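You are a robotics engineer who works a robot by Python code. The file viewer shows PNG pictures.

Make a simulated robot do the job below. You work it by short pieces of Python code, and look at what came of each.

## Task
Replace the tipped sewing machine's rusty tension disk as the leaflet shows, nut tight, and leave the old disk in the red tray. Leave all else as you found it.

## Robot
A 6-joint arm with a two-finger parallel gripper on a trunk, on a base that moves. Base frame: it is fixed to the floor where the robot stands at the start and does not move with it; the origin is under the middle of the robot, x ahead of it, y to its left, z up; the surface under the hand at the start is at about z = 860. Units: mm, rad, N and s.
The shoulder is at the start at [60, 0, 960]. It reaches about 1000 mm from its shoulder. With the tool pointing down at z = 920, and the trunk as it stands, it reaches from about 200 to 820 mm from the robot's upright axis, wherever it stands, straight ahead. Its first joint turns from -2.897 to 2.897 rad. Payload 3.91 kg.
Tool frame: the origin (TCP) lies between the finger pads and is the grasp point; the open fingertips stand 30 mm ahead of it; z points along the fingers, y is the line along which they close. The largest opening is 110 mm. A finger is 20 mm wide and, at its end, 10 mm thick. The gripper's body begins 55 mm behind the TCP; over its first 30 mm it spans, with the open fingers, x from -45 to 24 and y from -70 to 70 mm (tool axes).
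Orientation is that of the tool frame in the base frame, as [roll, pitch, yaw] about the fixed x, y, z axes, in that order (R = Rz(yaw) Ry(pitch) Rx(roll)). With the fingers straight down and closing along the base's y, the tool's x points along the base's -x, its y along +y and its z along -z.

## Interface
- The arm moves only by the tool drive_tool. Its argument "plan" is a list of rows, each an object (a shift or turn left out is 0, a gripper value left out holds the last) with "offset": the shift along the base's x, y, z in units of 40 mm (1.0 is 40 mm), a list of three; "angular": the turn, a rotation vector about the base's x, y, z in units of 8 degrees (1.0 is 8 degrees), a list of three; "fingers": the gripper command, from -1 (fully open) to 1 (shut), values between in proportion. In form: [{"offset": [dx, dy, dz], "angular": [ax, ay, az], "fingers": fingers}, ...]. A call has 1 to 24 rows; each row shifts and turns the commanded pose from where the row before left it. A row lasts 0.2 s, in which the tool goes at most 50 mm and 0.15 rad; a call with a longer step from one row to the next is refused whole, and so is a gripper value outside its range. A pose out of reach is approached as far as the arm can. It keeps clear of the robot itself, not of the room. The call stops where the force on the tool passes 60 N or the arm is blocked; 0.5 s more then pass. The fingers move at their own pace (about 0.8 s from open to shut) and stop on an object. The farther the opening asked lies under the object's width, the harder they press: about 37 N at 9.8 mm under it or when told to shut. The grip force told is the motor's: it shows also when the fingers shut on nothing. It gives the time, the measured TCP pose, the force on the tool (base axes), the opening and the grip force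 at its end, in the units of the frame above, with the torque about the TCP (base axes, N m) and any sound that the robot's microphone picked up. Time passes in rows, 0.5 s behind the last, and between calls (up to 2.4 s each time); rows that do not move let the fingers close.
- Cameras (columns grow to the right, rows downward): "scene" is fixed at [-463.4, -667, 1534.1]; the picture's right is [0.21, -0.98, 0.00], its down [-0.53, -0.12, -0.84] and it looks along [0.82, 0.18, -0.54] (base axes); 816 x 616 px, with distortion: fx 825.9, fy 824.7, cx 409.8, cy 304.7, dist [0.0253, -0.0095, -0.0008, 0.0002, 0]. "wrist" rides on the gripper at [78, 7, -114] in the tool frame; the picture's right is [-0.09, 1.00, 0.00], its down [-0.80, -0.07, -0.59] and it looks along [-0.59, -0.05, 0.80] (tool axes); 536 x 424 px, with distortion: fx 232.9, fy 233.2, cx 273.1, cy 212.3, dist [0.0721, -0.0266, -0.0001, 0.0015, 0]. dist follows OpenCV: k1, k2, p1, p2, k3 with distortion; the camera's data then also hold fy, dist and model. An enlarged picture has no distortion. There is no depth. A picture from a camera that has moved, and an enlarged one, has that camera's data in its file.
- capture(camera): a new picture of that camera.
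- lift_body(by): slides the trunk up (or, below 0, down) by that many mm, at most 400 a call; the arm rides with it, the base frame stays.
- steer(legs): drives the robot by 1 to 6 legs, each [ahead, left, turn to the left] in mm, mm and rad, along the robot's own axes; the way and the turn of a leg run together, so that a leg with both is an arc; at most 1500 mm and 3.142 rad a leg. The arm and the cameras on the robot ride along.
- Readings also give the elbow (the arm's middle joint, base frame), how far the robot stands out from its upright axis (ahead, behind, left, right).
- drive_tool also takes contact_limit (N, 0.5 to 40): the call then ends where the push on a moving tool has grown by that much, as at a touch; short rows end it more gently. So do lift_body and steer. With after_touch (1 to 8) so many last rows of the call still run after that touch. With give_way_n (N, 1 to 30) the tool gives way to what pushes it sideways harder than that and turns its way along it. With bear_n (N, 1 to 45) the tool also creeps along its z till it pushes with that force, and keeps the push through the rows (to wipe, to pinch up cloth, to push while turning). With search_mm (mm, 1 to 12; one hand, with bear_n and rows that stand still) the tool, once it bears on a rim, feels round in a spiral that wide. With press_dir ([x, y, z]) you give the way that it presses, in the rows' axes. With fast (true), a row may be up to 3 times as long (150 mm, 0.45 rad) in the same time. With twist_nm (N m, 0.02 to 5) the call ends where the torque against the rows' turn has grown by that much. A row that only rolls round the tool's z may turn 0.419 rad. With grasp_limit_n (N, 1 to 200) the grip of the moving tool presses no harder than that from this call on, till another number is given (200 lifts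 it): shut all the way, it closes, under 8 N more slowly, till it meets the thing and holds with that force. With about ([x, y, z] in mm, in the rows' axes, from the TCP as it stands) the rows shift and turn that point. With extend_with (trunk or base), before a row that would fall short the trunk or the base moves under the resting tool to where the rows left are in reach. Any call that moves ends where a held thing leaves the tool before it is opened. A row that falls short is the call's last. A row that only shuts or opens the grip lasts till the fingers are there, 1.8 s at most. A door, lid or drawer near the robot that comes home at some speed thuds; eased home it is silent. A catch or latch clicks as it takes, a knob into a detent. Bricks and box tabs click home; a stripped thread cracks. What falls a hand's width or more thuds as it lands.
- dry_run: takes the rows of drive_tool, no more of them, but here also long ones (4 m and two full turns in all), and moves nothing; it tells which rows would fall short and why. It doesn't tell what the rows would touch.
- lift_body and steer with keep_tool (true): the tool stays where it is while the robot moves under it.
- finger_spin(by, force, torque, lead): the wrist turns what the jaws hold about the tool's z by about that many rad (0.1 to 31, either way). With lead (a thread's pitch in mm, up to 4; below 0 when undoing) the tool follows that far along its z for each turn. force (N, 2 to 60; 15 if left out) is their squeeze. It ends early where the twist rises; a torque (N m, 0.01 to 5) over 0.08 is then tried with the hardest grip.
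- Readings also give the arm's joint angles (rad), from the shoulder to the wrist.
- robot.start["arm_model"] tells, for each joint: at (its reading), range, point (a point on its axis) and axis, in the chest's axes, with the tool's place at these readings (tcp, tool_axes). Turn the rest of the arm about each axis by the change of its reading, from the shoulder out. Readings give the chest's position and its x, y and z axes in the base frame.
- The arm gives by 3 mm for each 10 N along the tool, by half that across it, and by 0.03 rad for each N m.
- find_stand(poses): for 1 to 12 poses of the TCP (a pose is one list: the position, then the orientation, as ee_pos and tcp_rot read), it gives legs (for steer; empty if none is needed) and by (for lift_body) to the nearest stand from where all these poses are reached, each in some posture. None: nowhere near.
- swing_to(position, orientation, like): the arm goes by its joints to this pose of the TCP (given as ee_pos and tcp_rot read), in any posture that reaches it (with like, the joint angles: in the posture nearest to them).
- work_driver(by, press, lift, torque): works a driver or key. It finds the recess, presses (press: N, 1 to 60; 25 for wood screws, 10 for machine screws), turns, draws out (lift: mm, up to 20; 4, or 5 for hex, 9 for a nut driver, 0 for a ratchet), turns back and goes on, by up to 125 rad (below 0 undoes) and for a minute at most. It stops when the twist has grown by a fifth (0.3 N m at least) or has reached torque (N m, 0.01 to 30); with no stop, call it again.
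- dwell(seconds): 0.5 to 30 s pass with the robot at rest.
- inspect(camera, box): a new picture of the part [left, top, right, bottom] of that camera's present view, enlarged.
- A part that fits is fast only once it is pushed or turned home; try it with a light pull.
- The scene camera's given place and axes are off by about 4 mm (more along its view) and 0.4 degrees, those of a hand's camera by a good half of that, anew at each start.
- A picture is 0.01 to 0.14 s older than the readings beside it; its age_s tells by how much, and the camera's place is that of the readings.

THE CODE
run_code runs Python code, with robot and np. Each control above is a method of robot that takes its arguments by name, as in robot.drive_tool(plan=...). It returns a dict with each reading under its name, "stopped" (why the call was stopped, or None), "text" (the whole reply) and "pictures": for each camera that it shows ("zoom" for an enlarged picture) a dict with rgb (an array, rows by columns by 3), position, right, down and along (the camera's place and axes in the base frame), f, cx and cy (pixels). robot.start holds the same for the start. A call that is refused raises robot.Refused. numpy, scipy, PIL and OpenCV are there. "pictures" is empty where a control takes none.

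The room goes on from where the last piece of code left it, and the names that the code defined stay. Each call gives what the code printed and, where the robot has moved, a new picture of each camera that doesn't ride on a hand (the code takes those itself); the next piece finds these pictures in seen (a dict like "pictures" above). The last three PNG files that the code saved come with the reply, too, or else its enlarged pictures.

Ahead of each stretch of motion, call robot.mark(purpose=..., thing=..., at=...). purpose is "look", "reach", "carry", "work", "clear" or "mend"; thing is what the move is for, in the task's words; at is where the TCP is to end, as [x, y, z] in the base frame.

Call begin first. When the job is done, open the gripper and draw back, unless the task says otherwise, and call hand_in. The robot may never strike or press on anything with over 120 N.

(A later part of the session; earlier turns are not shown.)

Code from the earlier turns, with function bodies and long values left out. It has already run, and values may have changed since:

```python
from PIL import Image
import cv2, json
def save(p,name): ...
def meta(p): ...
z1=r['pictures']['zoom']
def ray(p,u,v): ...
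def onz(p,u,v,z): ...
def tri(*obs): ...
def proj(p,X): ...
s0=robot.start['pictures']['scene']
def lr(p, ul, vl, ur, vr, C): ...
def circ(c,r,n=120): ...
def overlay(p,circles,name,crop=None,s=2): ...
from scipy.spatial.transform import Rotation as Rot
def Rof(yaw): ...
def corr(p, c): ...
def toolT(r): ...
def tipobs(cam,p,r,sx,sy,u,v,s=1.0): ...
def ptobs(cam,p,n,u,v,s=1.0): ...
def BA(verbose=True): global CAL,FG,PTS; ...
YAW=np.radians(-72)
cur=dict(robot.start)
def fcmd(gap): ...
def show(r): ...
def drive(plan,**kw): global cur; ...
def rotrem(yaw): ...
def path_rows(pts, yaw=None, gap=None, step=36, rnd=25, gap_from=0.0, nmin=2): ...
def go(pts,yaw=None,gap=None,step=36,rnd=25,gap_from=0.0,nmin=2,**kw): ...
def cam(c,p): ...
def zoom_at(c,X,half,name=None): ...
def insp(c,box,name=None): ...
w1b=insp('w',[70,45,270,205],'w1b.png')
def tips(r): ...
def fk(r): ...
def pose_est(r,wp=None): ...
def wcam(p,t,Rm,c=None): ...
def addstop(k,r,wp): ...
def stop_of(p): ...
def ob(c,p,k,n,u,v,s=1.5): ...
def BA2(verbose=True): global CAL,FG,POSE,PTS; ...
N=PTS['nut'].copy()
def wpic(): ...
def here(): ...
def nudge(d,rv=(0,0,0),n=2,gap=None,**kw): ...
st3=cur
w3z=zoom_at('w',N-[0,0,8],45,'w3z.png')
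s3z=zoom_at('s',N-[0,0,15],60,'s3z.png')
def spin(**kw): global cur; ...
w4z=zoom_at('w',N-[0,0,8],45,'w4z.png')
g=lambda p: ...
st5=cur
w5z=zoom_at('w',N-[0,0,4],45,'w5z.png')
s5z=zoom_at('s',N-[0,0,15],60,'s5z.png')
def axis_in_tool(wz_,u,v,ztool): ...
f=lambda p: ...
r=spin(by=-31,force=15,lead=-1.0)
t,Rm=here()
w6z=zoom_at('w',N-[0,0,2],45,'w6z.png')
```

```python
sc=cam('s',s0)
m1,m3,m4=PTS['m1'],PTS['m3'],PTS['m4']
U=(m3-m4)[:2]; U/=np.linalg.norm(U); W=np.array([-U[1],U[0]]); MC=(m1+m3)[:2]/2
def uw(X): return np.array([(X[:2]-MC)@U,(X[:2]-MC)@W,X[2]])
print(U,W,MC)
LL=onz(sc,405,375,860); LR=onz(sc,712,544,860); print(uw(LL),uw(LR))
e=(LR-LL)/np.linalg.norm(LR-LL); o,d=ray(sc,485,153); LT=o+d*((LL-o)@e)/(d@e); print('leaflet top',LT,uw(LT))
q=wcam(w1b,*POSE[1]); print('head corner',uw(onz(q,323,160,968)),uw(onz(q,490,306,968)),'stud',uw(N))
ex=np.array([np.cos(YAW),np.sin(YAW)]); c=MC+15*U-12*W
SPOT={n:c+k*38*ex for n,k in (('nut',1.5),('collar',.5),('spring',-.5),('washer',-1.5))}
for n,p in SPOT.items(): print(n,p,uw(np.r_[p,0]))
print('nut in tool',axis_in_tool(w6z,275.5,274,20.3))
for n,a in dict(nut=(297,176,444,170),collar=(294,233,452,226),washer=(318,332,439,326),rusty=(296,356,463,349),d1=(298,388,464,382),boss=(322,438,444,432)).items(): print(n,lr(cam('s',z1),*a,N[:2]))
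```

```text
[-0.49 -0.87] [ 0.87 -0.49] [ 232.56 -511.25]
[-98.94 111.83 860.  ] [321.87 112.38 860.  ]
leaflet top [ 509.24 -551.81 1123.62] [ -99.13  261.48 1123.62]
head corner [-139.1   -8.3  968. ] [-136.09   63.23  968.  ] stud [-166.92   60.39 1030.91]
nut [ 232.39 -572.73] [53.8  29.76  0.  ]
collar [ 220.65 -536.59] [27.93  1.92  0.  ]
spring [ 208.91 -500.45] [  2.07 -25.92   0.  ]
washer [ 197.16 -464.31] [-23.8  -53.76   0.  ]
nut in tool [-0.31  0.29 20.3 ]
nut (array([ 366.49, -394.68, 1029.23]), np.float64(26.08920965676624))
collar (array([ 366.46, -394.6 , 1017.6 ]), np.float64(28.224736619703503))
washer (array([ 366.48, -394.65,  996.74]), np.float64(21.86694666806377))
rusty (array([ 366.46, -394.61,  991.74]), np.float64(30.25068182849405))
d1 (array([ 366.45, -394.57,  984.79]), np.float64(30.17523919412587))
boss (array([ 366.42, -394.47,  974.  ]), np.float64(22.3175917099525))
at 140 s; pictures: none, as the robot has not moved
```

```python
def path_rows2(pts,rv,n,start=None,rnd=25,ramp=0.2,rot_span=(0,1),gap=None,gap_from=0.0):
    P=[np.array(cur['ee_pos'] if start is None else start,float)]+[np.array(p,float) for p in pts]
    Q=[P[0]]
    for i in range(1,len(P)-1):
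        a,b,c=P[i-1],P[i],P[i+1]; rr=rnd[i-1] if np.ndim(rnd) else rnd
        ra=min(rr,np.linalg.norm(b-a)*(.999 if i==1 else .5)); rc=min(rr,np.linalg.norm(c-b)*(.999 if i==len(P)-2 else .5))
        s=b+(a-b)/np.linalg.norm(a-b)*ra; e=b+(c-b)/np.linalg.norm(c-b)*rc
        for t in np.linspace(0,1,15): Q.append((1-t)**2*s+2*t*(1-t)*b+t*t*e)
    Q.append(P[-1]); Q=np.array(Q)
    L=np.r_[0,np.cumsum(np.linalg.norm(np.diff(Q,axis=0),axis=1))]
    tt=np.linspace(0,1,n+1); s=3*tt*tt-2*tt**3
    X=np.stack([np.interp(s*L[-1],L,Q[:,k]) for k in range(3)],1)
    return X
def rows_from(X,RV=None,gaps=None):
    rows=[]
    for i in range(len(X)-1):
        row=dict(offset=[float(v) for v in (X[i+1]-X[i])/40])
        if RV is not None: row['angular']=[float(v) for v in np.degrees(RV[i])/8]
        if gaps is not None and gaps[i] is not None: row['fingers']=fcmd(gaps[i])
        rows.append(row)
    return rows
t,Rm=here()
p=SPOT['nut']
X=path_rows2([[t[0],t[1],1095],[p[0],p[1],1020],[p[0],p[1],903]],None,24,start=t,rnd=[22,70])
# orientation: level the hand while turning half a turn clockwise
wgt=np.ones(24); wgt[0]=.3; wgt[1]=.7; wgt[-1]=.3; wgt[-2]=.7; s=np.r_[0,np.cumsum(wgt)/wgt.sum()]
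yaw0=np.arctan2(-Rm[1,0],-Rm[0,0]); print(np.degrees(yaw0))
tilt=(Rot.from_matrix(Rm)*Rof(yaw0).inv()).as_rotvec()
Rs=[Rot.from_rotvec(tilt*(1-si))*Rof(yaw0+(YAW-yaw0)*si) for si in s]
RV=[(Rs[i+1]*Rs[i].inv()).as_rotvec() for i in range(24)]
print(max(np.linalg.norm(RV,axis=1)),max(np.linalg.norm(np.diff(X,axis=0),axis=1)))
rows=rows_from(X,RV)
print(robot.dry_run(plan=rows)['text'])
robot.mark(purpose='carry',thing='nut',at=[p[0],p[1],893])
r=drive(rows)
t,Rm=here(); print(t,Rm[:,2]*1000)
st7=cur
w7z=zoom_at('w',t-[0,0,28],45,'w7z.png'); s7z=zoom_at('s',t-[0,0,28],60,'s7z.png'); s7n=zoom_at('s',N-[0,0,25],60,'s7n.png')
```

```text
107.46821157096397
0.14238078681137928 22.169354080919266
every row is in reach
{'time': 144.9, 'ee_pos': [232.9, -572.1, 903.6], 'tcp_rot': [-3.138, -0.006, 1.889], 'force': [0.3, 0.5, 0.9], 'wrist_torque': [0.0, 0.0, 0.03], 'finger_gap': 23.2, 'grasp_force': 35.1, 'stopped': None}
    ["joints allow a turn about the tool's z of: [2.793, -2.967]"]
[ 231.93 -573.28  903.18] [  -4.27    3.28 -999.99]
at 145 s; pictures: scene, w7z.png, s7z.png, s7n.png
```

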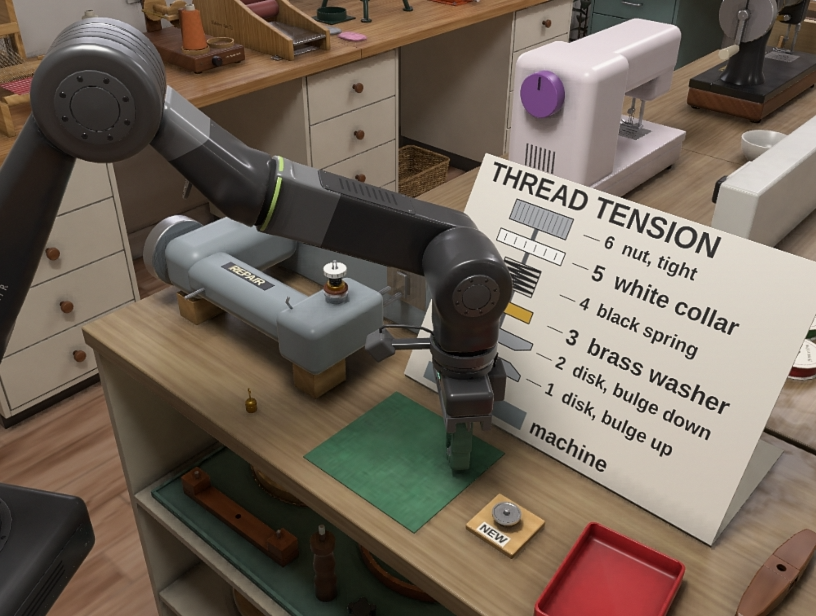

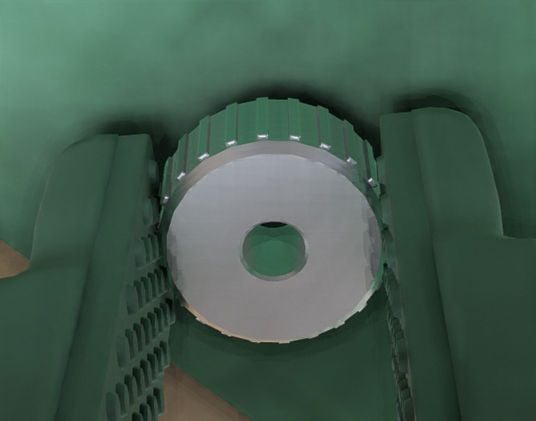

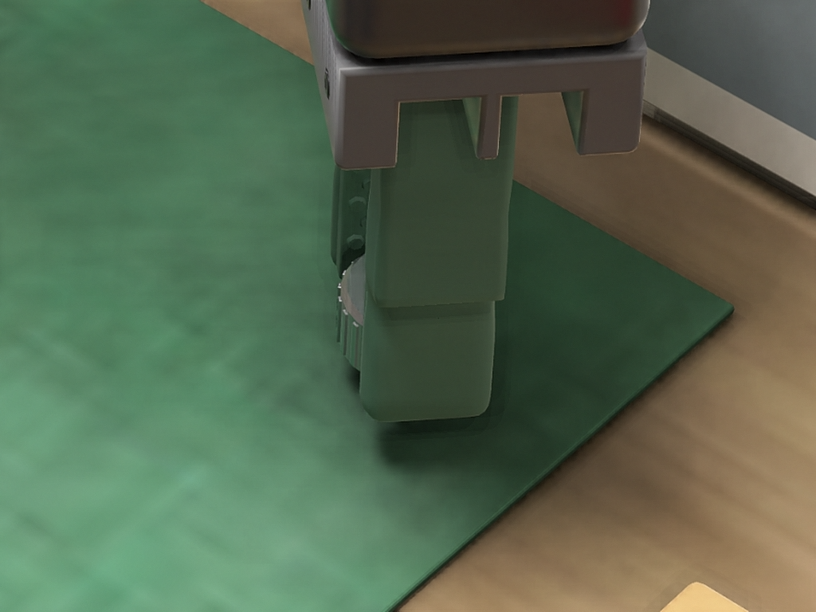

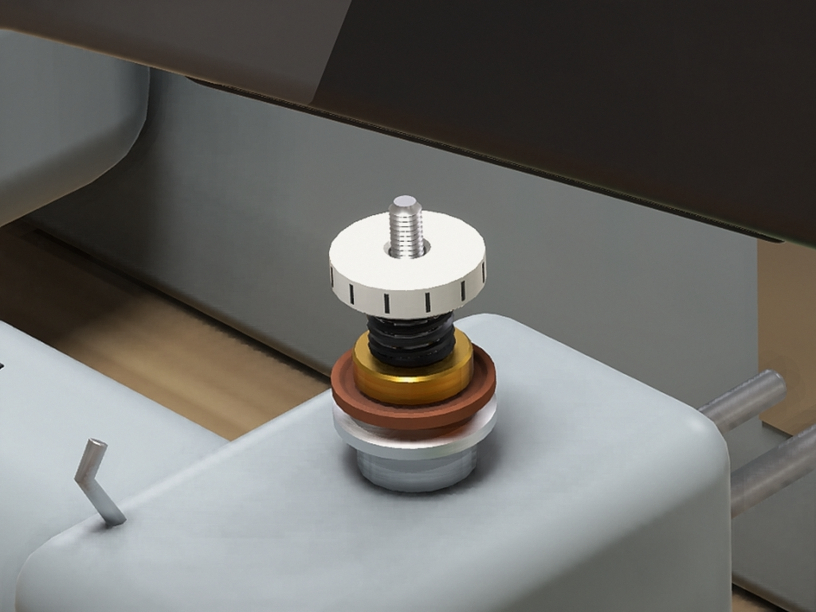

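```python
def down_rows(steps): return [dict(offset=[0,0,-s/40]) for s in steps]
r=drive(down_rows([3,3,2]+[1]*7),contact_limit=2.5)
t,Rm=here(); print(t,Rm[:,2]*1000)
st8=cur
w8z=zoom_at('w',t-[0,0,28],45,'w8z.png'); s8z=zoom_at('s',t-[0,0,28],60,'s8z.png')
sN=cam('s',s7n)
print('stud tip',lr(sN,394,201,415,200.5,N[:2]),'stud dia',lr(sN,390,230,423,229,N[:2]),'collar top',lr(sN,329.5,254,486,247,N[:2]),'hole',lr(sN,384,249,431,247,N[:2]))
overlay(sN,[(np.r_[N[:2],1017.6],14),(np.r_[N[:2],1011.6],14),(np.r_[N[:2],996.7],11),(np.r_[N[:2],990.7],11),(np.r_[N[:2],991.7],15),(np.r_[N[:2],989.2],15),(np.r_[N[:2],984.8],15),(np.r_[N[:2],982.3],15)],'a.png',crop=(310,180,520,500),s=4)
```

```text
{'time': 146.5, 'ee_pos': [234.4, -572.3, 894.7], 'tcp_rot': [-3.138, -0.006, 1.887], 'force': [0.0, -0.6, -0.8], 'wrist_torque': [0.03, -0.03, 0.01], 'finger_gap': 23.2, 'grasp_force': 36.3, 'stopped': "stopped in row 5: the force on the tool changed by as much as was asked; the commanded pose now lies on the row's line, as far along as the tool got"}
    ["joints allow a turn about the tool's z of: [2.793, -2.967]", "stopped in row 5: the force on the tool changed by as much as was asked; the commanded pose now lies on the row's line, as far along as the tool got"]
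[ 232.78 -572.49  894.94] [  -5.02    3.63 -999.98]
stud tip (array([ 366.48, -394.66, 1028.64]), np.float64(3.76653594241539)) stud dia (array([ 366.51, -394.74, 1022.67]), np.float64(5.93936640479252)) collar top (array([ 366.52, -394.77, 1018.28]), np.float64(28.25001245801899)) hole (array([ 366.51, -394.75, 1018.81]), np.float64(8.480778642217889))
at 146 s; pictures: scene, w8z.png, s8z.png, a.png
```

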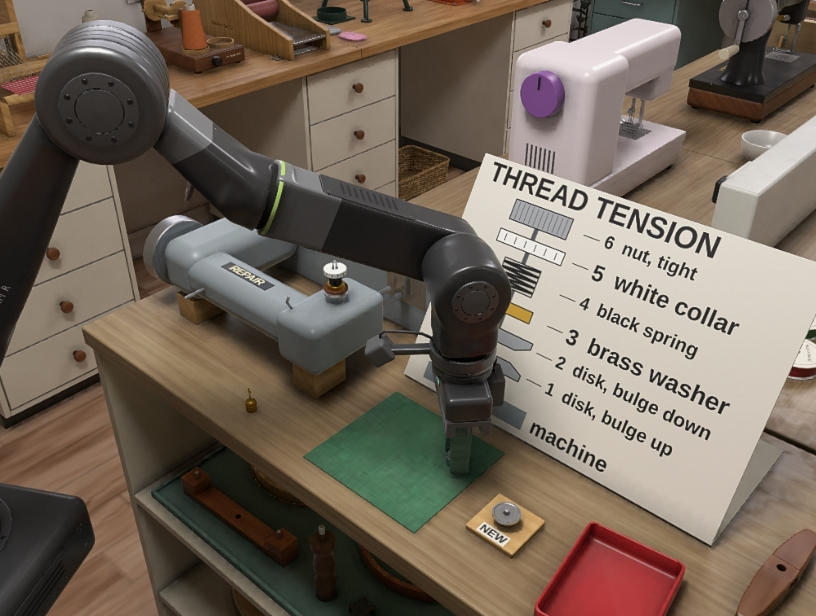

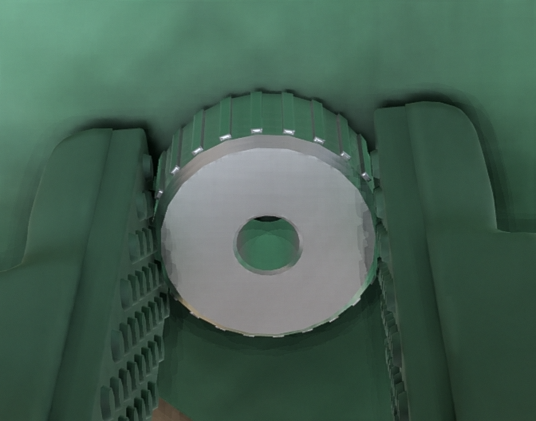

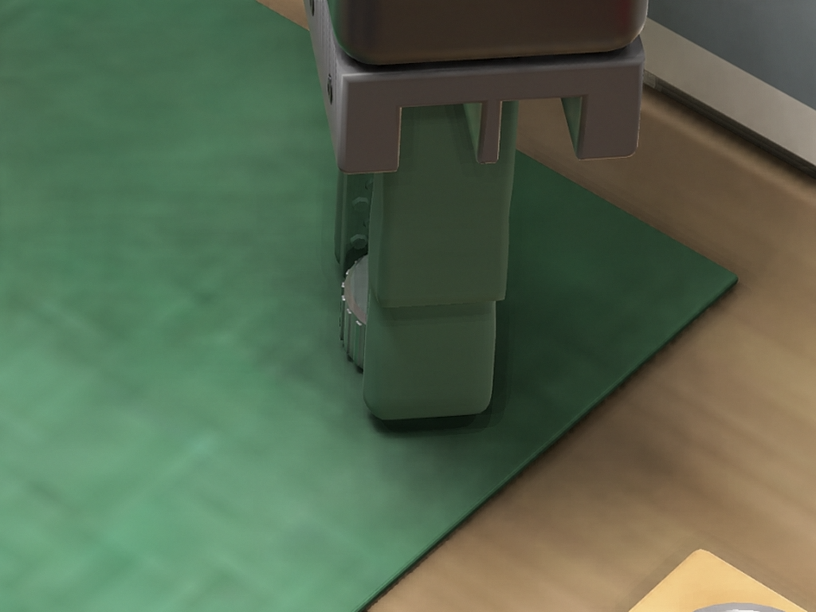

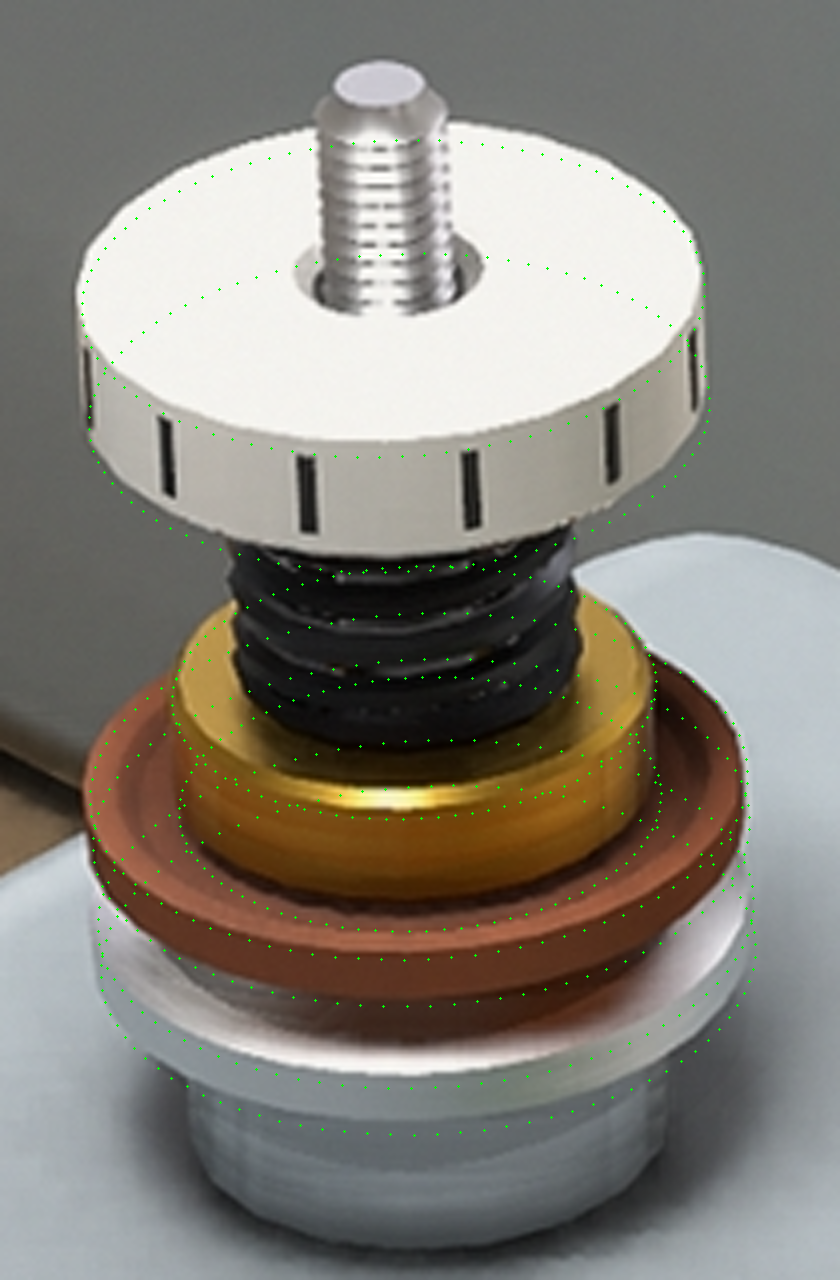

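```python
PLACED={}
t,Rm=here(); PLACED['nut']=t.copy()
def trip(pts,yaw=None,gap=None,gap_from=0.0,rnd=40,step=40,pre=None,start=None,nmin=3,**kw):
    t,Rm=here() if start is None else start
    P=np.array([t]+[np.array(p,float) for p in pts]); L=np.linalg.norm(np.diff(P,axis=0),axis=1).sum()
    pre=pre or []
    n=int(min(24-len(pre),max(nmin,np.ceil(1.5*L/step))))
    X=path_rows2(pts,None,n,start=t,rnd=rnd)
    rv=(Rof(YAW if yaw is None else yaw)*Rot.from_matrix(Rm).inv()).as_rotvec()
    if np.linalg.norm(rv)<0.008: rv=rv*0.5
    tt=np.linspace(0,1,n+1); s=3*tt*tt-2*tt**3
    gaps=[gap if s[i+1]>=gap_from else None for i in range(n)]
    return drive(pre+rows_from(X,[rv*(s[i+1]-s[i]) for i in range(n)],gaps),**kw)
robot.mark(purpose='clear',thing='nut',at=[t[0],t[1],t[2]])
r=drive([dict(fingers=fcmd(40))])
robot.mark(purpose='reach',thing='white collar',at=[N[0],N[1],1043.5])
r=trip([[t[0],t[1],1000],[N[0]-25,N[1]-33,1095],[N[0],N[1],1090],[N[0],N[1],1043.5]],rnd=[70,30,20],step=32)
t,Rm=here(); print(t,Rm[:,2]*1000,'axis in tool',Rm.T@(np.r_[N[:2],1018.5]-t))
w9z=zoom_at('w',np.r_[N[:2],1016],45,'w9z.png'); s9z=zoom_at('s',N-[0,0,25],60,'s9z.png'); s9n=zoom_at('s',np.r_[SPOT['nut'],866],60,'s9n.png')
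print('tip px',proj(wcam(w9z,t,Rm),np.r_[N[:2],1028.7]))
```

```text
{'time': 147.0, 'ee_pos': [233.1, -572.9, 895.1], 'tcp_rot': [-3.138, -0.006, 1.887], 'force': [-0.7, 0.2, -0.4], 'wrist_torque': [-0.01, -0.02, 0.01], 'finger_gap': 40.5, 'grasp_force': 0.1, 'stopped': None}
    ['mean force: [-0.21, -0.15, -0.16]', "joints allow a turn about the tool's z of: [2.793, -2.967]"]
{'time': 151.1, 'ee_pos': [365.8, -394.3, 1044.1], 'tcp_rot': [-3.138, -0.006, 1.889], 'force': [0.4, 0.1, -0.4], 'wrist_torque': [0.01, -0.03, 0.02], 'finger_gap': 40.5, 'grasp_force': 0.1, 'stopped': None}
    ["joints allow a turn about the tool's z of: [2.443, -3.491]"]
[ 365.78 -394.72 1044.07] [  -5.25    3.46 -999.98] axis in tool [-0.41  0.78 25.56]
tip px [273.67 262.6 ]
at 151 s; pictures: scene, w9z.png, s9z.png, s9n.png
```

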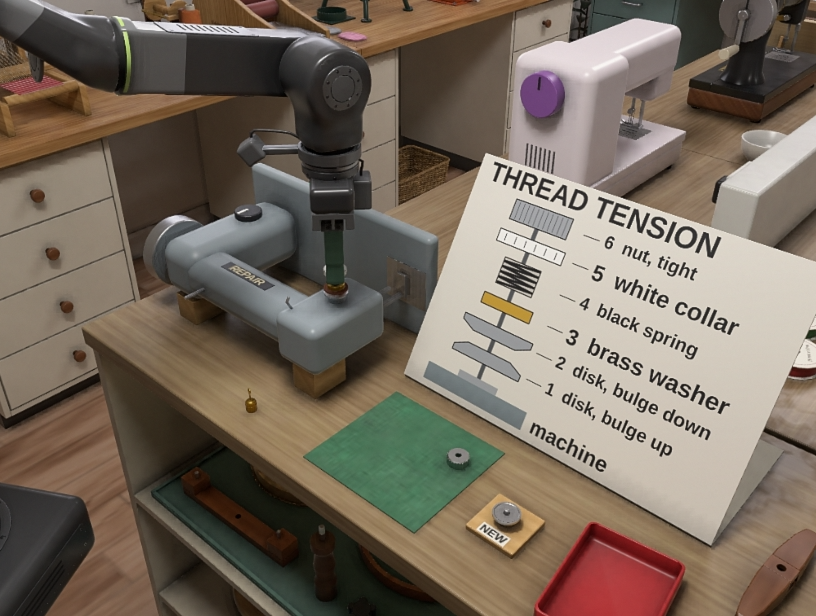

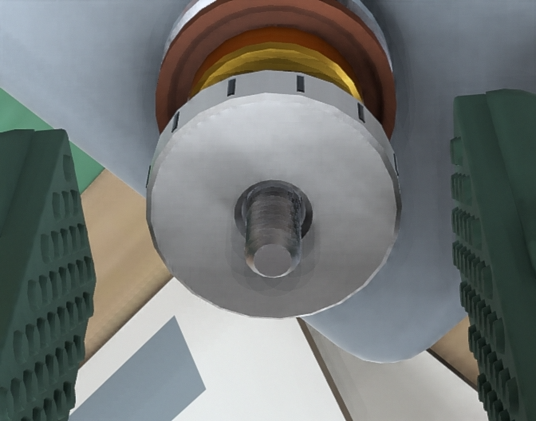

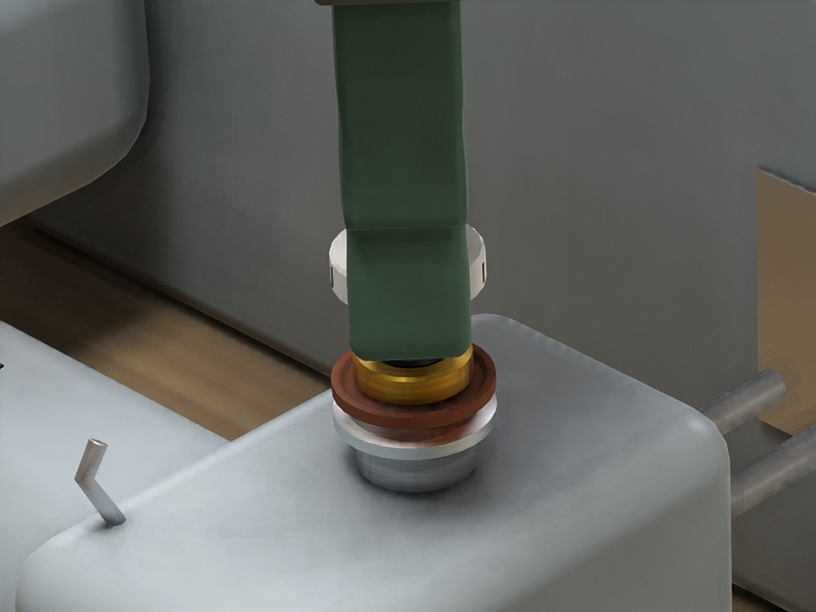

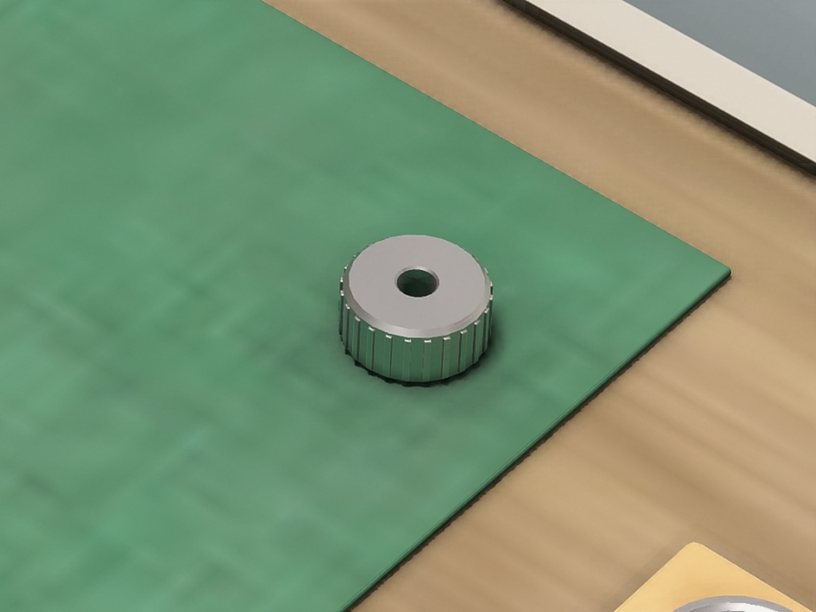

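```python
def grip(d,limit=12):
    rows=[]
    if np.linalg.norm(d)>0.35: rows.append(dict(offset=[float(v)/40 for v in d]))
    rows+=[dict(fingers=1.0)]
    return drive(rows,grasp_limit_n=limit)
r=grip(np.array([N[0]-0.1,N[1],1043.3])-t)
t,Rm=here(); print(t,Rm[:,2]*1000,'axis in tool',Rm.T@(np.r_[N[:2],1018.5]-t))
GR={'collar':t.copy()}
w10z=zoom_at('w',np.r_[N[:2],1016],45,'w10z.png'); s10z=zoom_at('s',N-[0,0,25],60,'s10z.png')
print('tip px',proj(wcam(w10z,t,Rm),np.r_[N[:2],1028.7]))
```

```text
{'time': 152.8, 'ee_pos': [366.7, -395.7, 1043.1], 'tcp_rot': [3.138, 0.0, 1.879], 'force': [-0.3, 0.7, 0.1], 'wrist_torque': [0.03, -0.02, 0.0], 'finger_gap': 26.9, 'grasp_force': 10.2, 'stopped': None}
    ["joints allow a turn about the tool's z of: [2.443, -3.491]"]
[ 366.71 -396.01 1043.41] [   2.87    1.69 -999.99] axis in tool [ 1.22  0.11 24.91]
tip px [272.12 267.28]
at 153 s; pictures: scene, w10z.png, s10z.png
```

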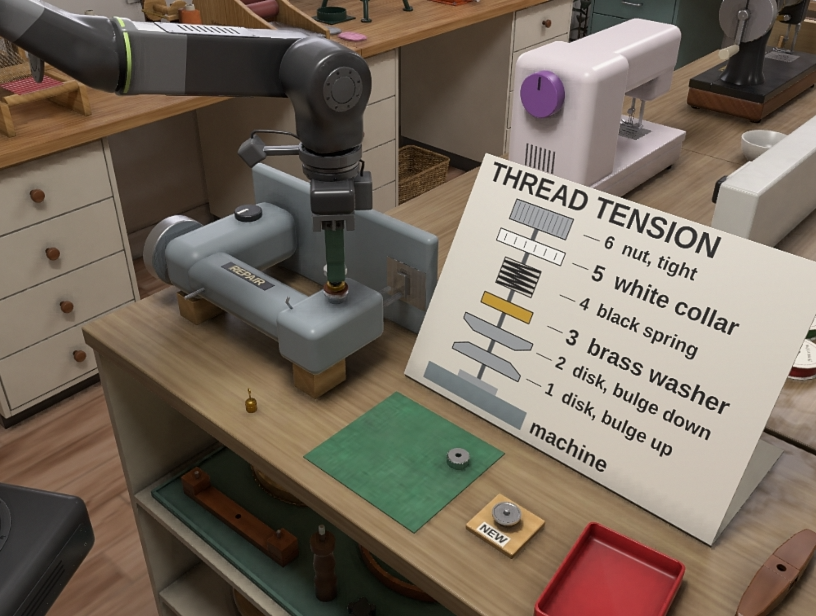

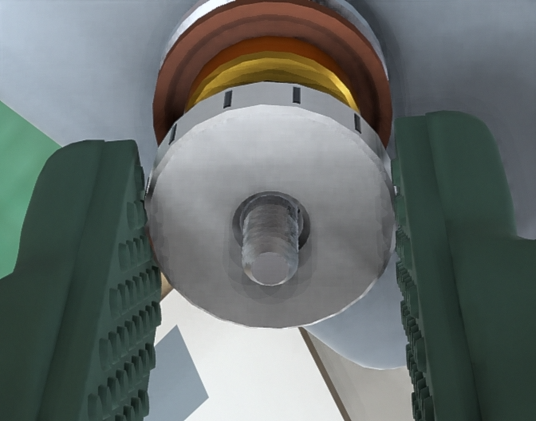

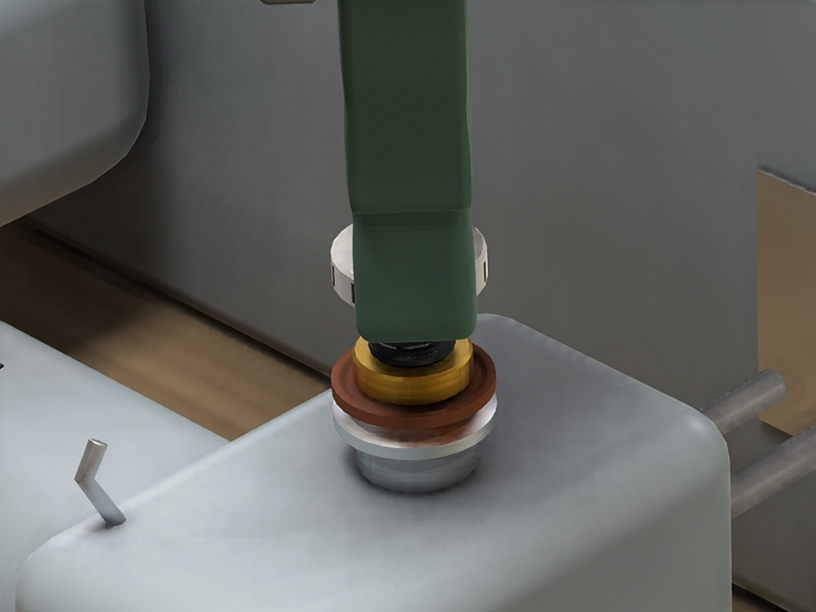

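```python
def to_mat(name,ztouch,zclear):
    t,Rm=here(); p=SPOT[name]
    robot.mark(purpose='carry',thing={'collar':'white collar','spring':'black spring','washer':'brass washer'}[name],at=[p[0],p[1],ztouch])
    r=trip([[t[0],t[1],zclear+25],[p[0],p[1],1030],[p[0],p[1],ztouch+6]],rnd=[25,70],step=26,yaw=None)
    if r['stopped'] or r['finger_gap']<5: return r
    r=drive(down_rows([2,1.5]+[1]*7),contact_limit=2.0)
    return r
r=to_mat('collar',893,1064)
t,Rm=here(); print(t,Rm[:,2]*1000)
w11z=zoom_at('w',t-[0,0,28],45,'w11z.png'); s11z=zoom_at('s',t-[0,0,28],60,'s11z.png'); s11n=zoom_at('s',N-[0,0,25],60,'s11n.png')
```

```text
{'time': 157.7, 'ee_pos': [221.1, -535.3, 899.8], 'tcp_rot': [-3.137, 0.002, 1.881], 'force': [0.1, 0.5, -0.5], 'wrist_torque': [-0.01, 0.01, 0.01], 'finger_gap': 26.9, 'grasp_force': 10.1, 'stopped': None}
    ["joints allow a turn about the tool's z of: [2.793, -2.967]"]
{'time': 159.4, 'ee_pos': [220.2, -535.7, 893.6], 'tcp_rot': [-3.137, 0.002, 1.881], 'force': [-0.2, 0.6, -0.6], 'wrist_torque': [0.0, 0.02, -0.01], 'finger_gap': 26.9, 'grasp_force': 9.9, 'stopped': "stopped in row 6: the force on the tool changed by as much as was asked; the commanded pose now lies on the row's line, as far along as the tool got"}
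    ["joints allow a turn about the tool's z of: [2.793, -2.967]", "stopped in row 6: the force on the tool changed by as much as was asked; the commanded pose now lies on the row's line, as far along as the tool got"]
[ 219.56 -535.94  892.99] [  -2.84   -3.77 -999.99]
at 159 s; pictures: scene, w11z.png, s11z.png, s11n.png
```

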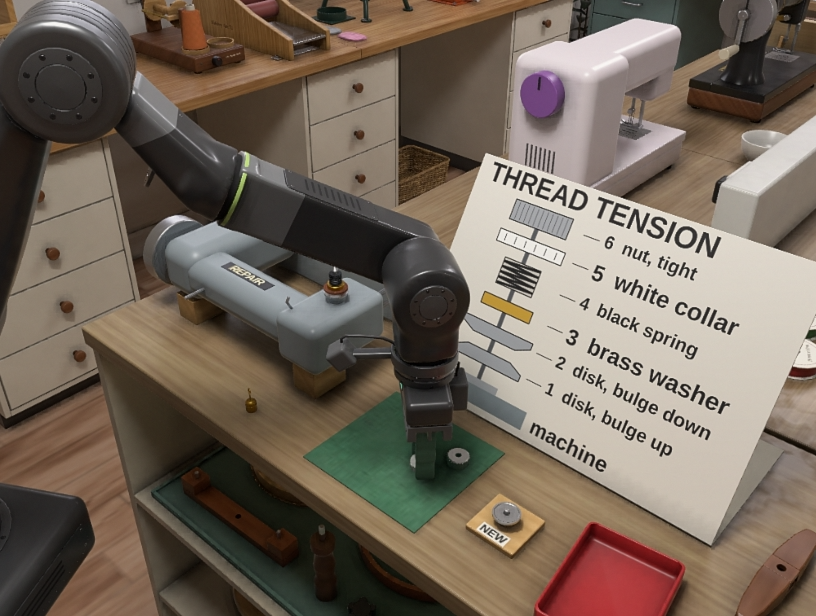

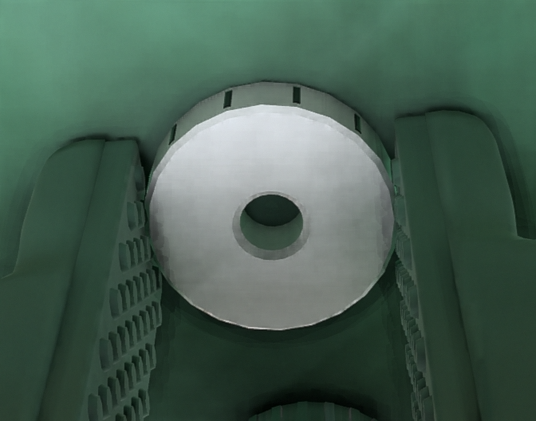

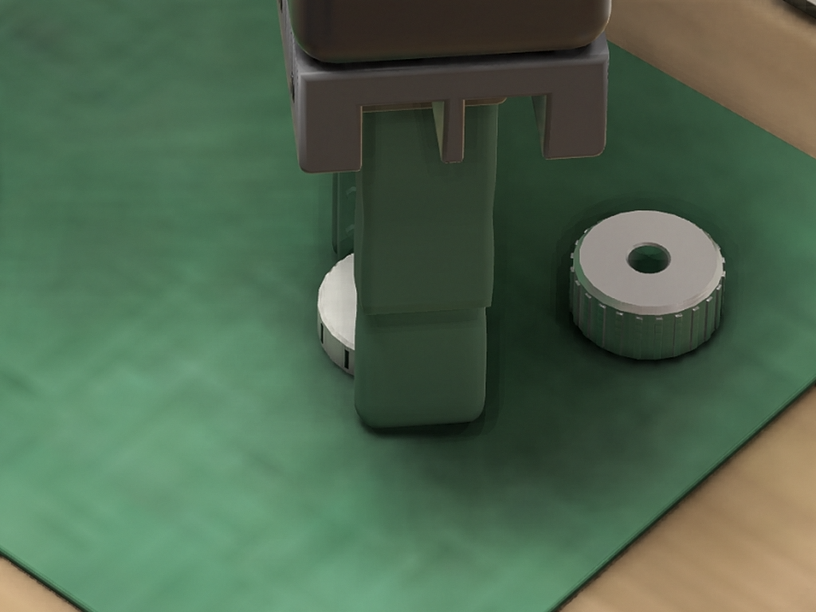

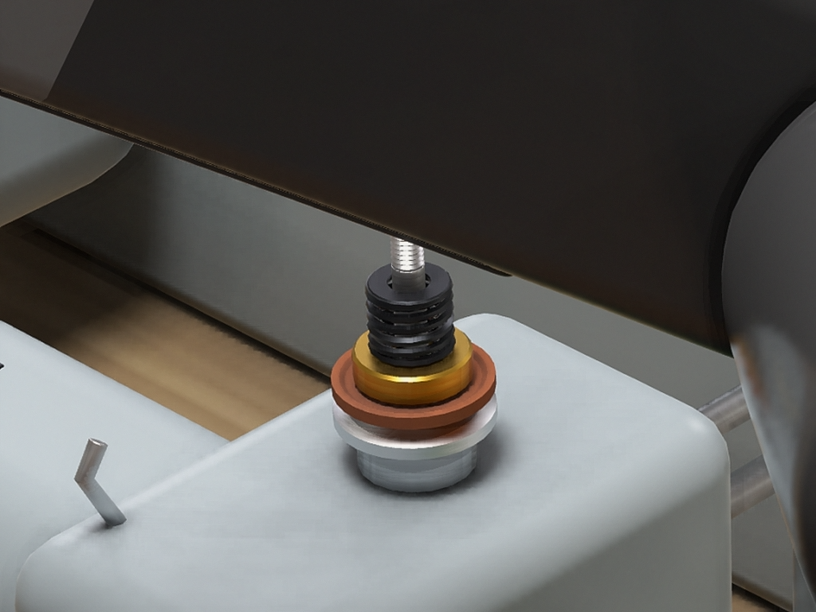

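```python
def from_mat_to_stud(name,gap0,nxt,z,gap):
    t,Rm=here(); PLACED[name]=t.copy()
    robot.mark(purpose='clear',thing={'collar':'white collar','spring':'black spring','washer':'brass washer'}[name],at=list(t))
    drive([dict(fingers=fcmd(gap0))])
    robot.mark(purpose='reach',thing=nxt,at=[N[0],N[1],z])
    return trip([[t[0],t[1],1010],[N[0]-28,N[1]-25,1090],[N[0],N[1],1086],[N[0],N[1],z]],rnd=[70,30,18],step=30,gap=gap,gap_from=0.3)
def look_stud(k,zc):
    t,Rm=here(); print(t,Rm[:,2]*1000,'axis in tool',Rm.T@(np.r_[N[:2],zc]-t))
    w=zoom_at('w',np.r_[N[:2],zc+6],45,f'w{k}z.png'); s=zoom_at('s',N-[0,0,25],60,f's{k}z.png')
    print('tip px',proj(wcam(w,t,Rm),np.r_[N[:2],1028.7]))
    return t,Rm,w,s
r=from_mat_to_stud('collar',38,'black spring',1030.5,30)
t,Rm,w12z,s12z=look_stud(12,1005)
s12n=zoom_at('s',np.r_[SPOT['collar'],866],60,'s12n.png')
```

```text
{'time': 159.9, 'ee_pos': [222.0, -534.4, 893.3], 'tcp_rot': [-3.137, 0.0, 1.881], 'force': [1.4, 0.5, 0.8], 'wrist_torque': [0.03, -0.01, 0.02], 'finger_gap': 38.1, 'grasp_force': 0.0, 'stopped': None}
    ['mean force: [0.06, -0.11, 0.24]', "joints allow a turn about the tool's z of: [2.793, -2.967]"]
{'time': 164.6, 'ee_pos': [366.6, -395.6, 1031.5], 'tcp_rot': [-3.138, -0.007, 1.889], 'force': [0.1, 0.4, 0.2], 'wrist_torque': [-0.01, -0.01, 0.03], 'finger_gap': 31.3, 'grasp_force': 0.0, 'stopped': None}
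    ["joints allow a turn about the tool's z of: [2.443, -3.491]"]
[ 366.06 -396.04 1031.33] [  -3.86    5.03 -999.98] axis in tool [ 0.9   0.88 26.34]
tip px [272.66 301.25]
at 165 s; pictures: scene, w12z.png, s12z.png, s12n.png
```

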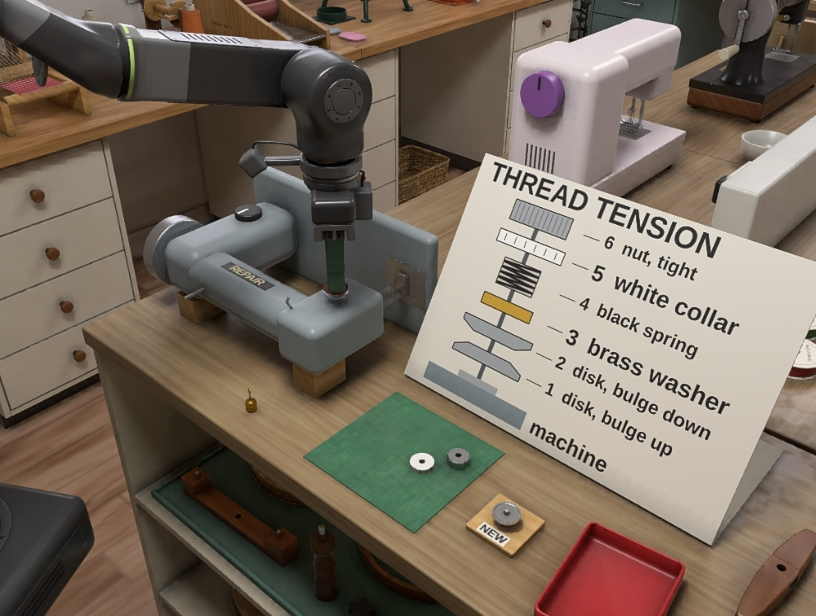

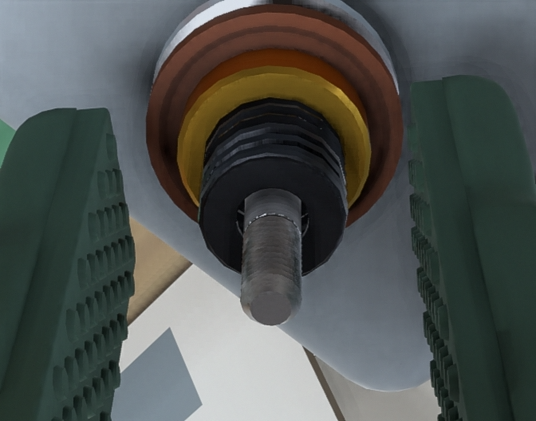

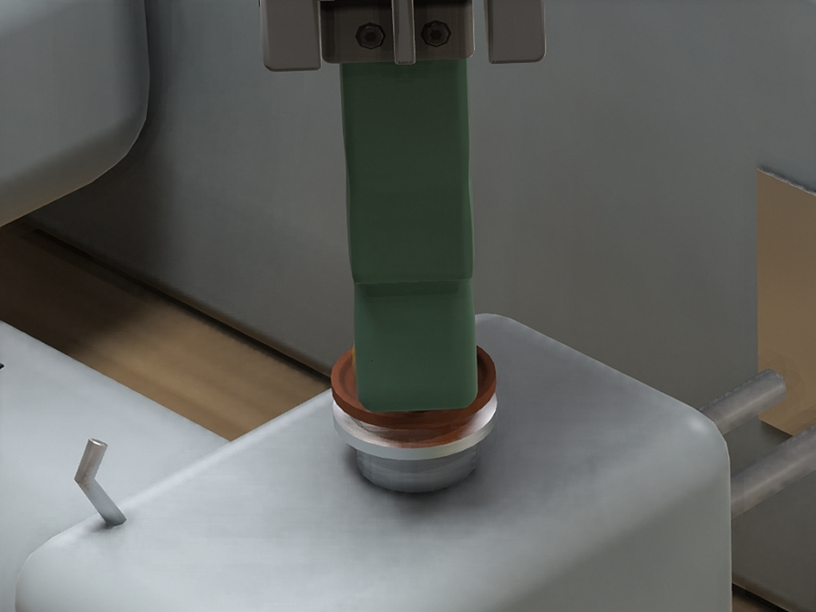

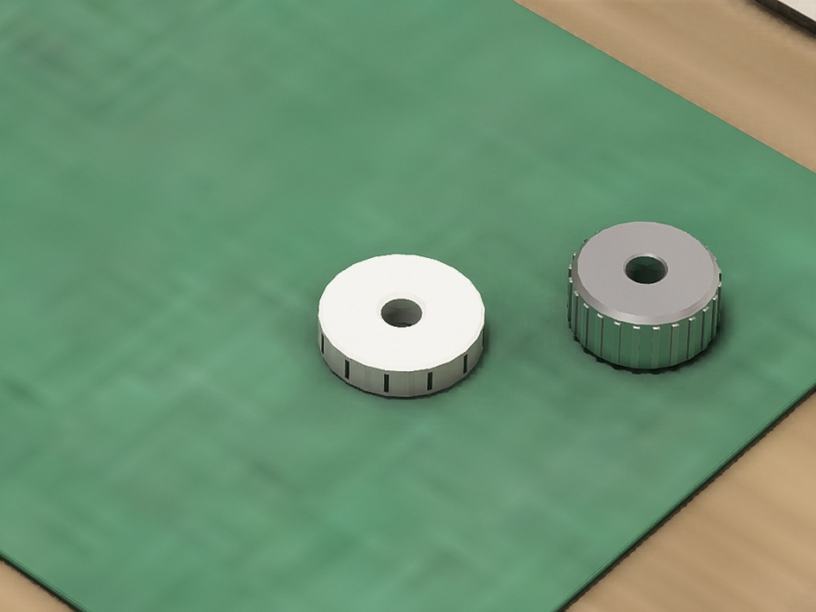

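```python
r=grip(np.array([0.2,0.9,0.0]),limit=10)
t,Rm,w13z,s13z=look_stud(13,1005); GR['spring']=t.copy()
```

```text
{'time': 166.1, 'ee_pos': [366.4, -395.9, 1030.1], 'tcp_rot': [3.14, -0.005, 1.887], 'force': [-0.3, -0.5, 1.6], 'wrist_torque': [-0.06, 0.04, 0.01], 'finger_gap': 15.5, 'grasp_force': 7.7, 'stopped': None}
    ["joints allow a turn about the tool's z of: [2.443, -3.491]"]
[ 366.07 -394.85 1030.74] [   0.65    3.95 -999.99] axis in tool [-0.16  0.41 25.74]
tip px [275.5  298.44]
at 166 s; pictures: scene, w13z.png, s13z.png
```

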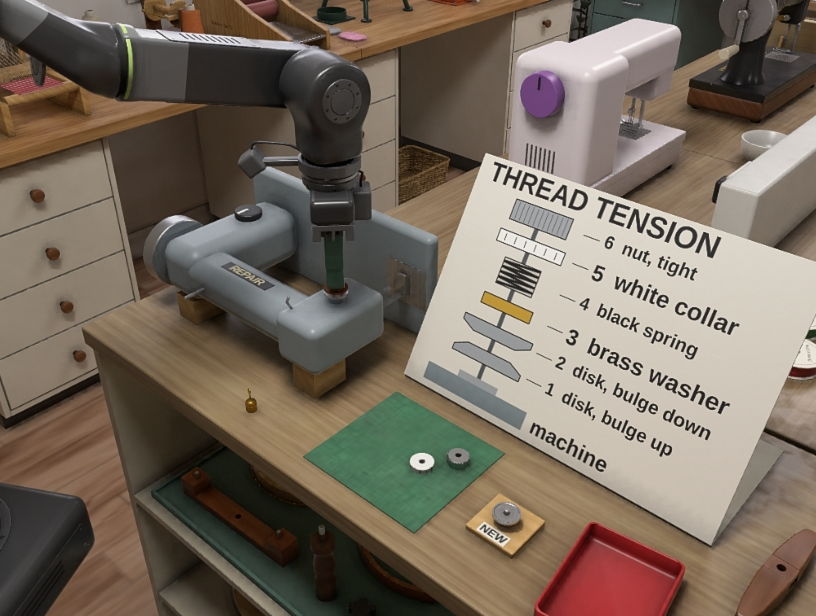

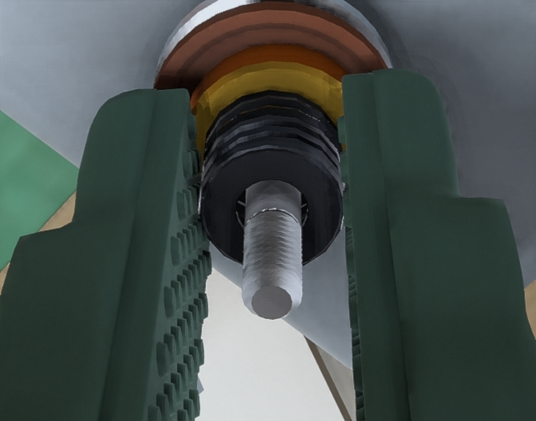

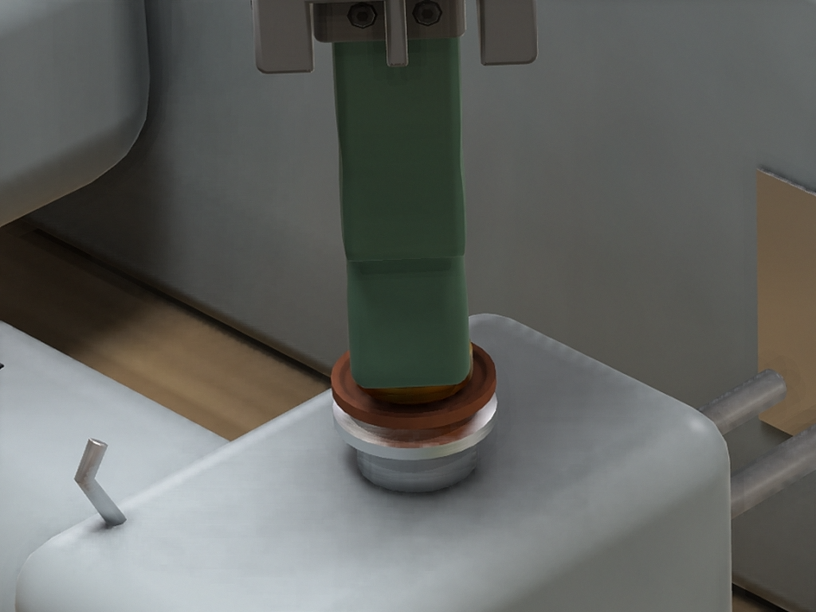

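```python
r=to_mat('spring',894.8,1066)
t,Rm=here(); print(t,Rm[:,2]*1000)
w14z=zoom_at('w',t-[0,0,28],45,'w14z.png'); s14z=zoom_at('s',t-[0,0,28],60,'s14z.png'); s14n=zoom_at('s',N-[0,0,25],60,'s14n.png')
```

```text
{'time': 171.1, 'ee_pos': [209.1, -500.6, 899.7], 'tcp_rot': [3.139, 0.004, 1.89], 'force': [0.7, 0.1, 0.2], 'wrist_torque': [0.0, 0.06, 0.02], 'finger_gap': 15.5, 'grasp_force': 8.1, 'stopped': None}
    ["joints allow a turn about the tool's z of: [2.793, -2.967]"]
{'time': 173.0, 'ee_pos': [209.1, -498.4, 893.7], 'tcp_rot': [3.139, 0.004, 1.89], 'force': [0.6, 0.7, -0.6], 'wrist_torque': [-0.01, 0.01, -0.03], 'finger_gap': 15.5, 'grasp_force': 8.7, 'stopped': "stopped in row 7: the force on the tool changed by as much as was asked; the commanded pose now lies on the row's line, as far along as the tool got"}
    ["joints allow a turn about the tool's z of: [2.793, -2.967]", "stopped in row 7: the force on the tool changed by as much as was asked; the commanded pose now lies on the row's line, as far along as the tool got"]
[ 208.82 -499.4   894.  ] [   3.18   -1.5  -999.99]
at 173 s; pictures: scene, w14z.png, s14z.png, s14n.png
```

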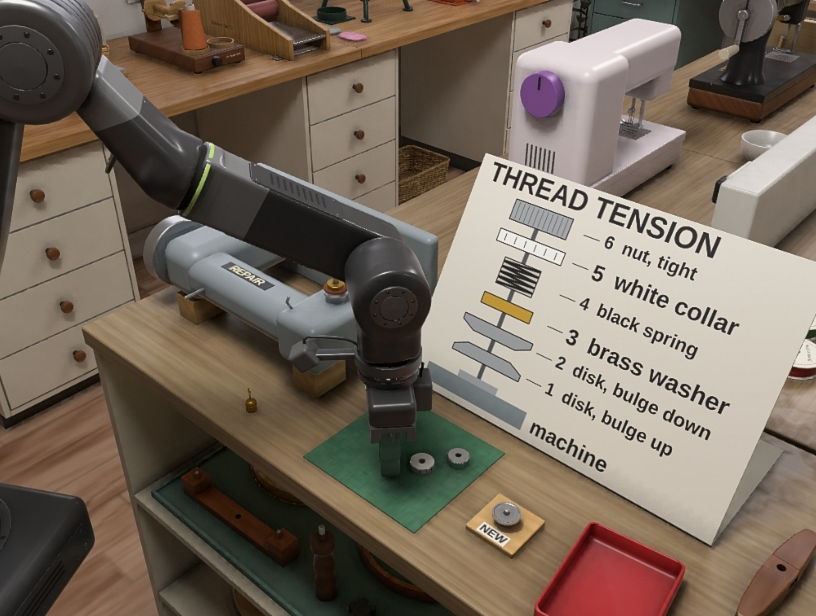

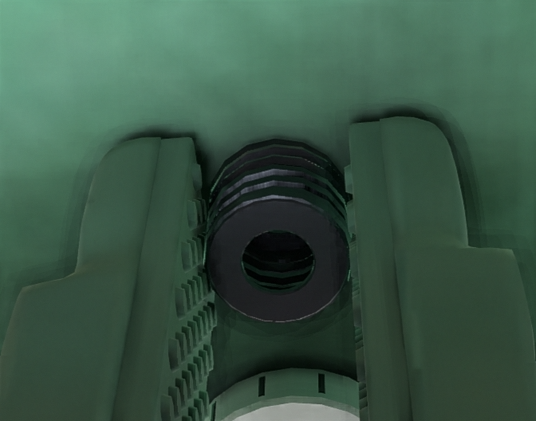

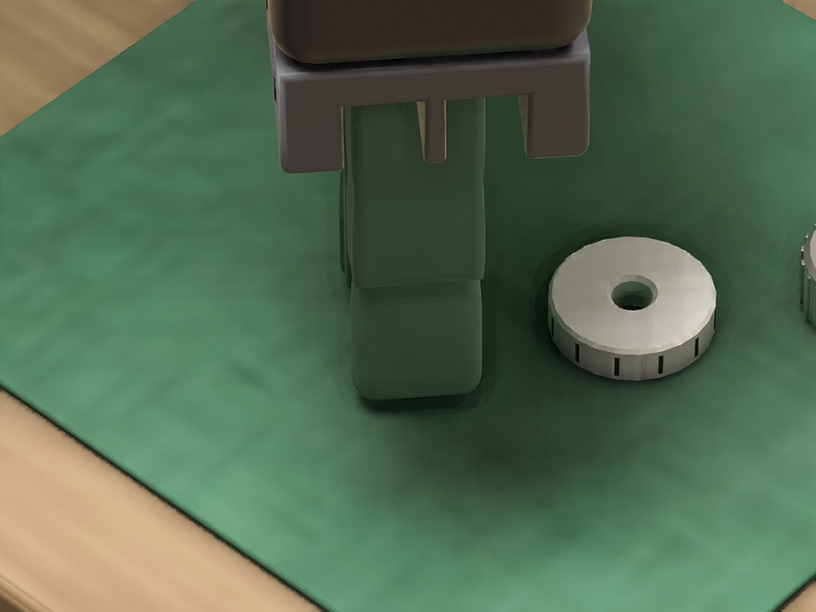

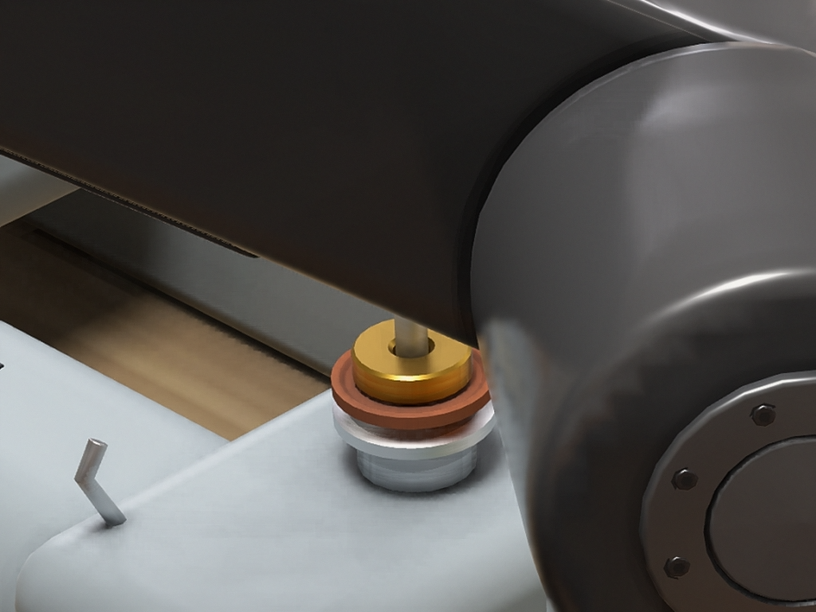

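```python
r=from_mat_to_stud('spring',29,'brass washer',1023.8,36)
t,Rm,w15z,s15z=look_stud(15,995)
s15n=zoom_at('s',np.r_[SPOT['spring'],866],60,'s15n.png')
```

```text
{'time': 173.5, 'ee_pos': [209.3, -500.0, 893.5], 'tcp_rot': [3.139, 0.002, 1.89], 'force': [0.3, -0.2, 0.3], 'wrist_torque': [0.02, 0.02, 0.02], 'finger_gap': 29.3, 'grasp_force': 0.0, 'stopped': None}
    ['mean force: [-0.09, -0.12, 0.21]', "joints allow a turn about the tool's z of: [2.793, -2.967]"]
{'time': 177.8, 'ee_pos': [367.9, -395.7, 1024.6], 'tcp_rot': [-3.139, 0.0, 1.881], 'force': [-0.7, 0.0, 0.1], 'wrist_torque': [0.03, 0.02, 0.02], 'finger_gap': 36.5, 'grasp_force': 0.1, 'stopped': None}
    ["joints allow a turn about the tool's z of: [2.443, -3.491]"]
[ 367.93 -396.74 1024.55] [   -1.14    -1.23 -1000.  ] axis in tool [ 2.33 -0.7  29.55]
tip px [277.33 367.66]
at 178 s; pictures: scene, w15z.png, s15z.png, s15n.png
```

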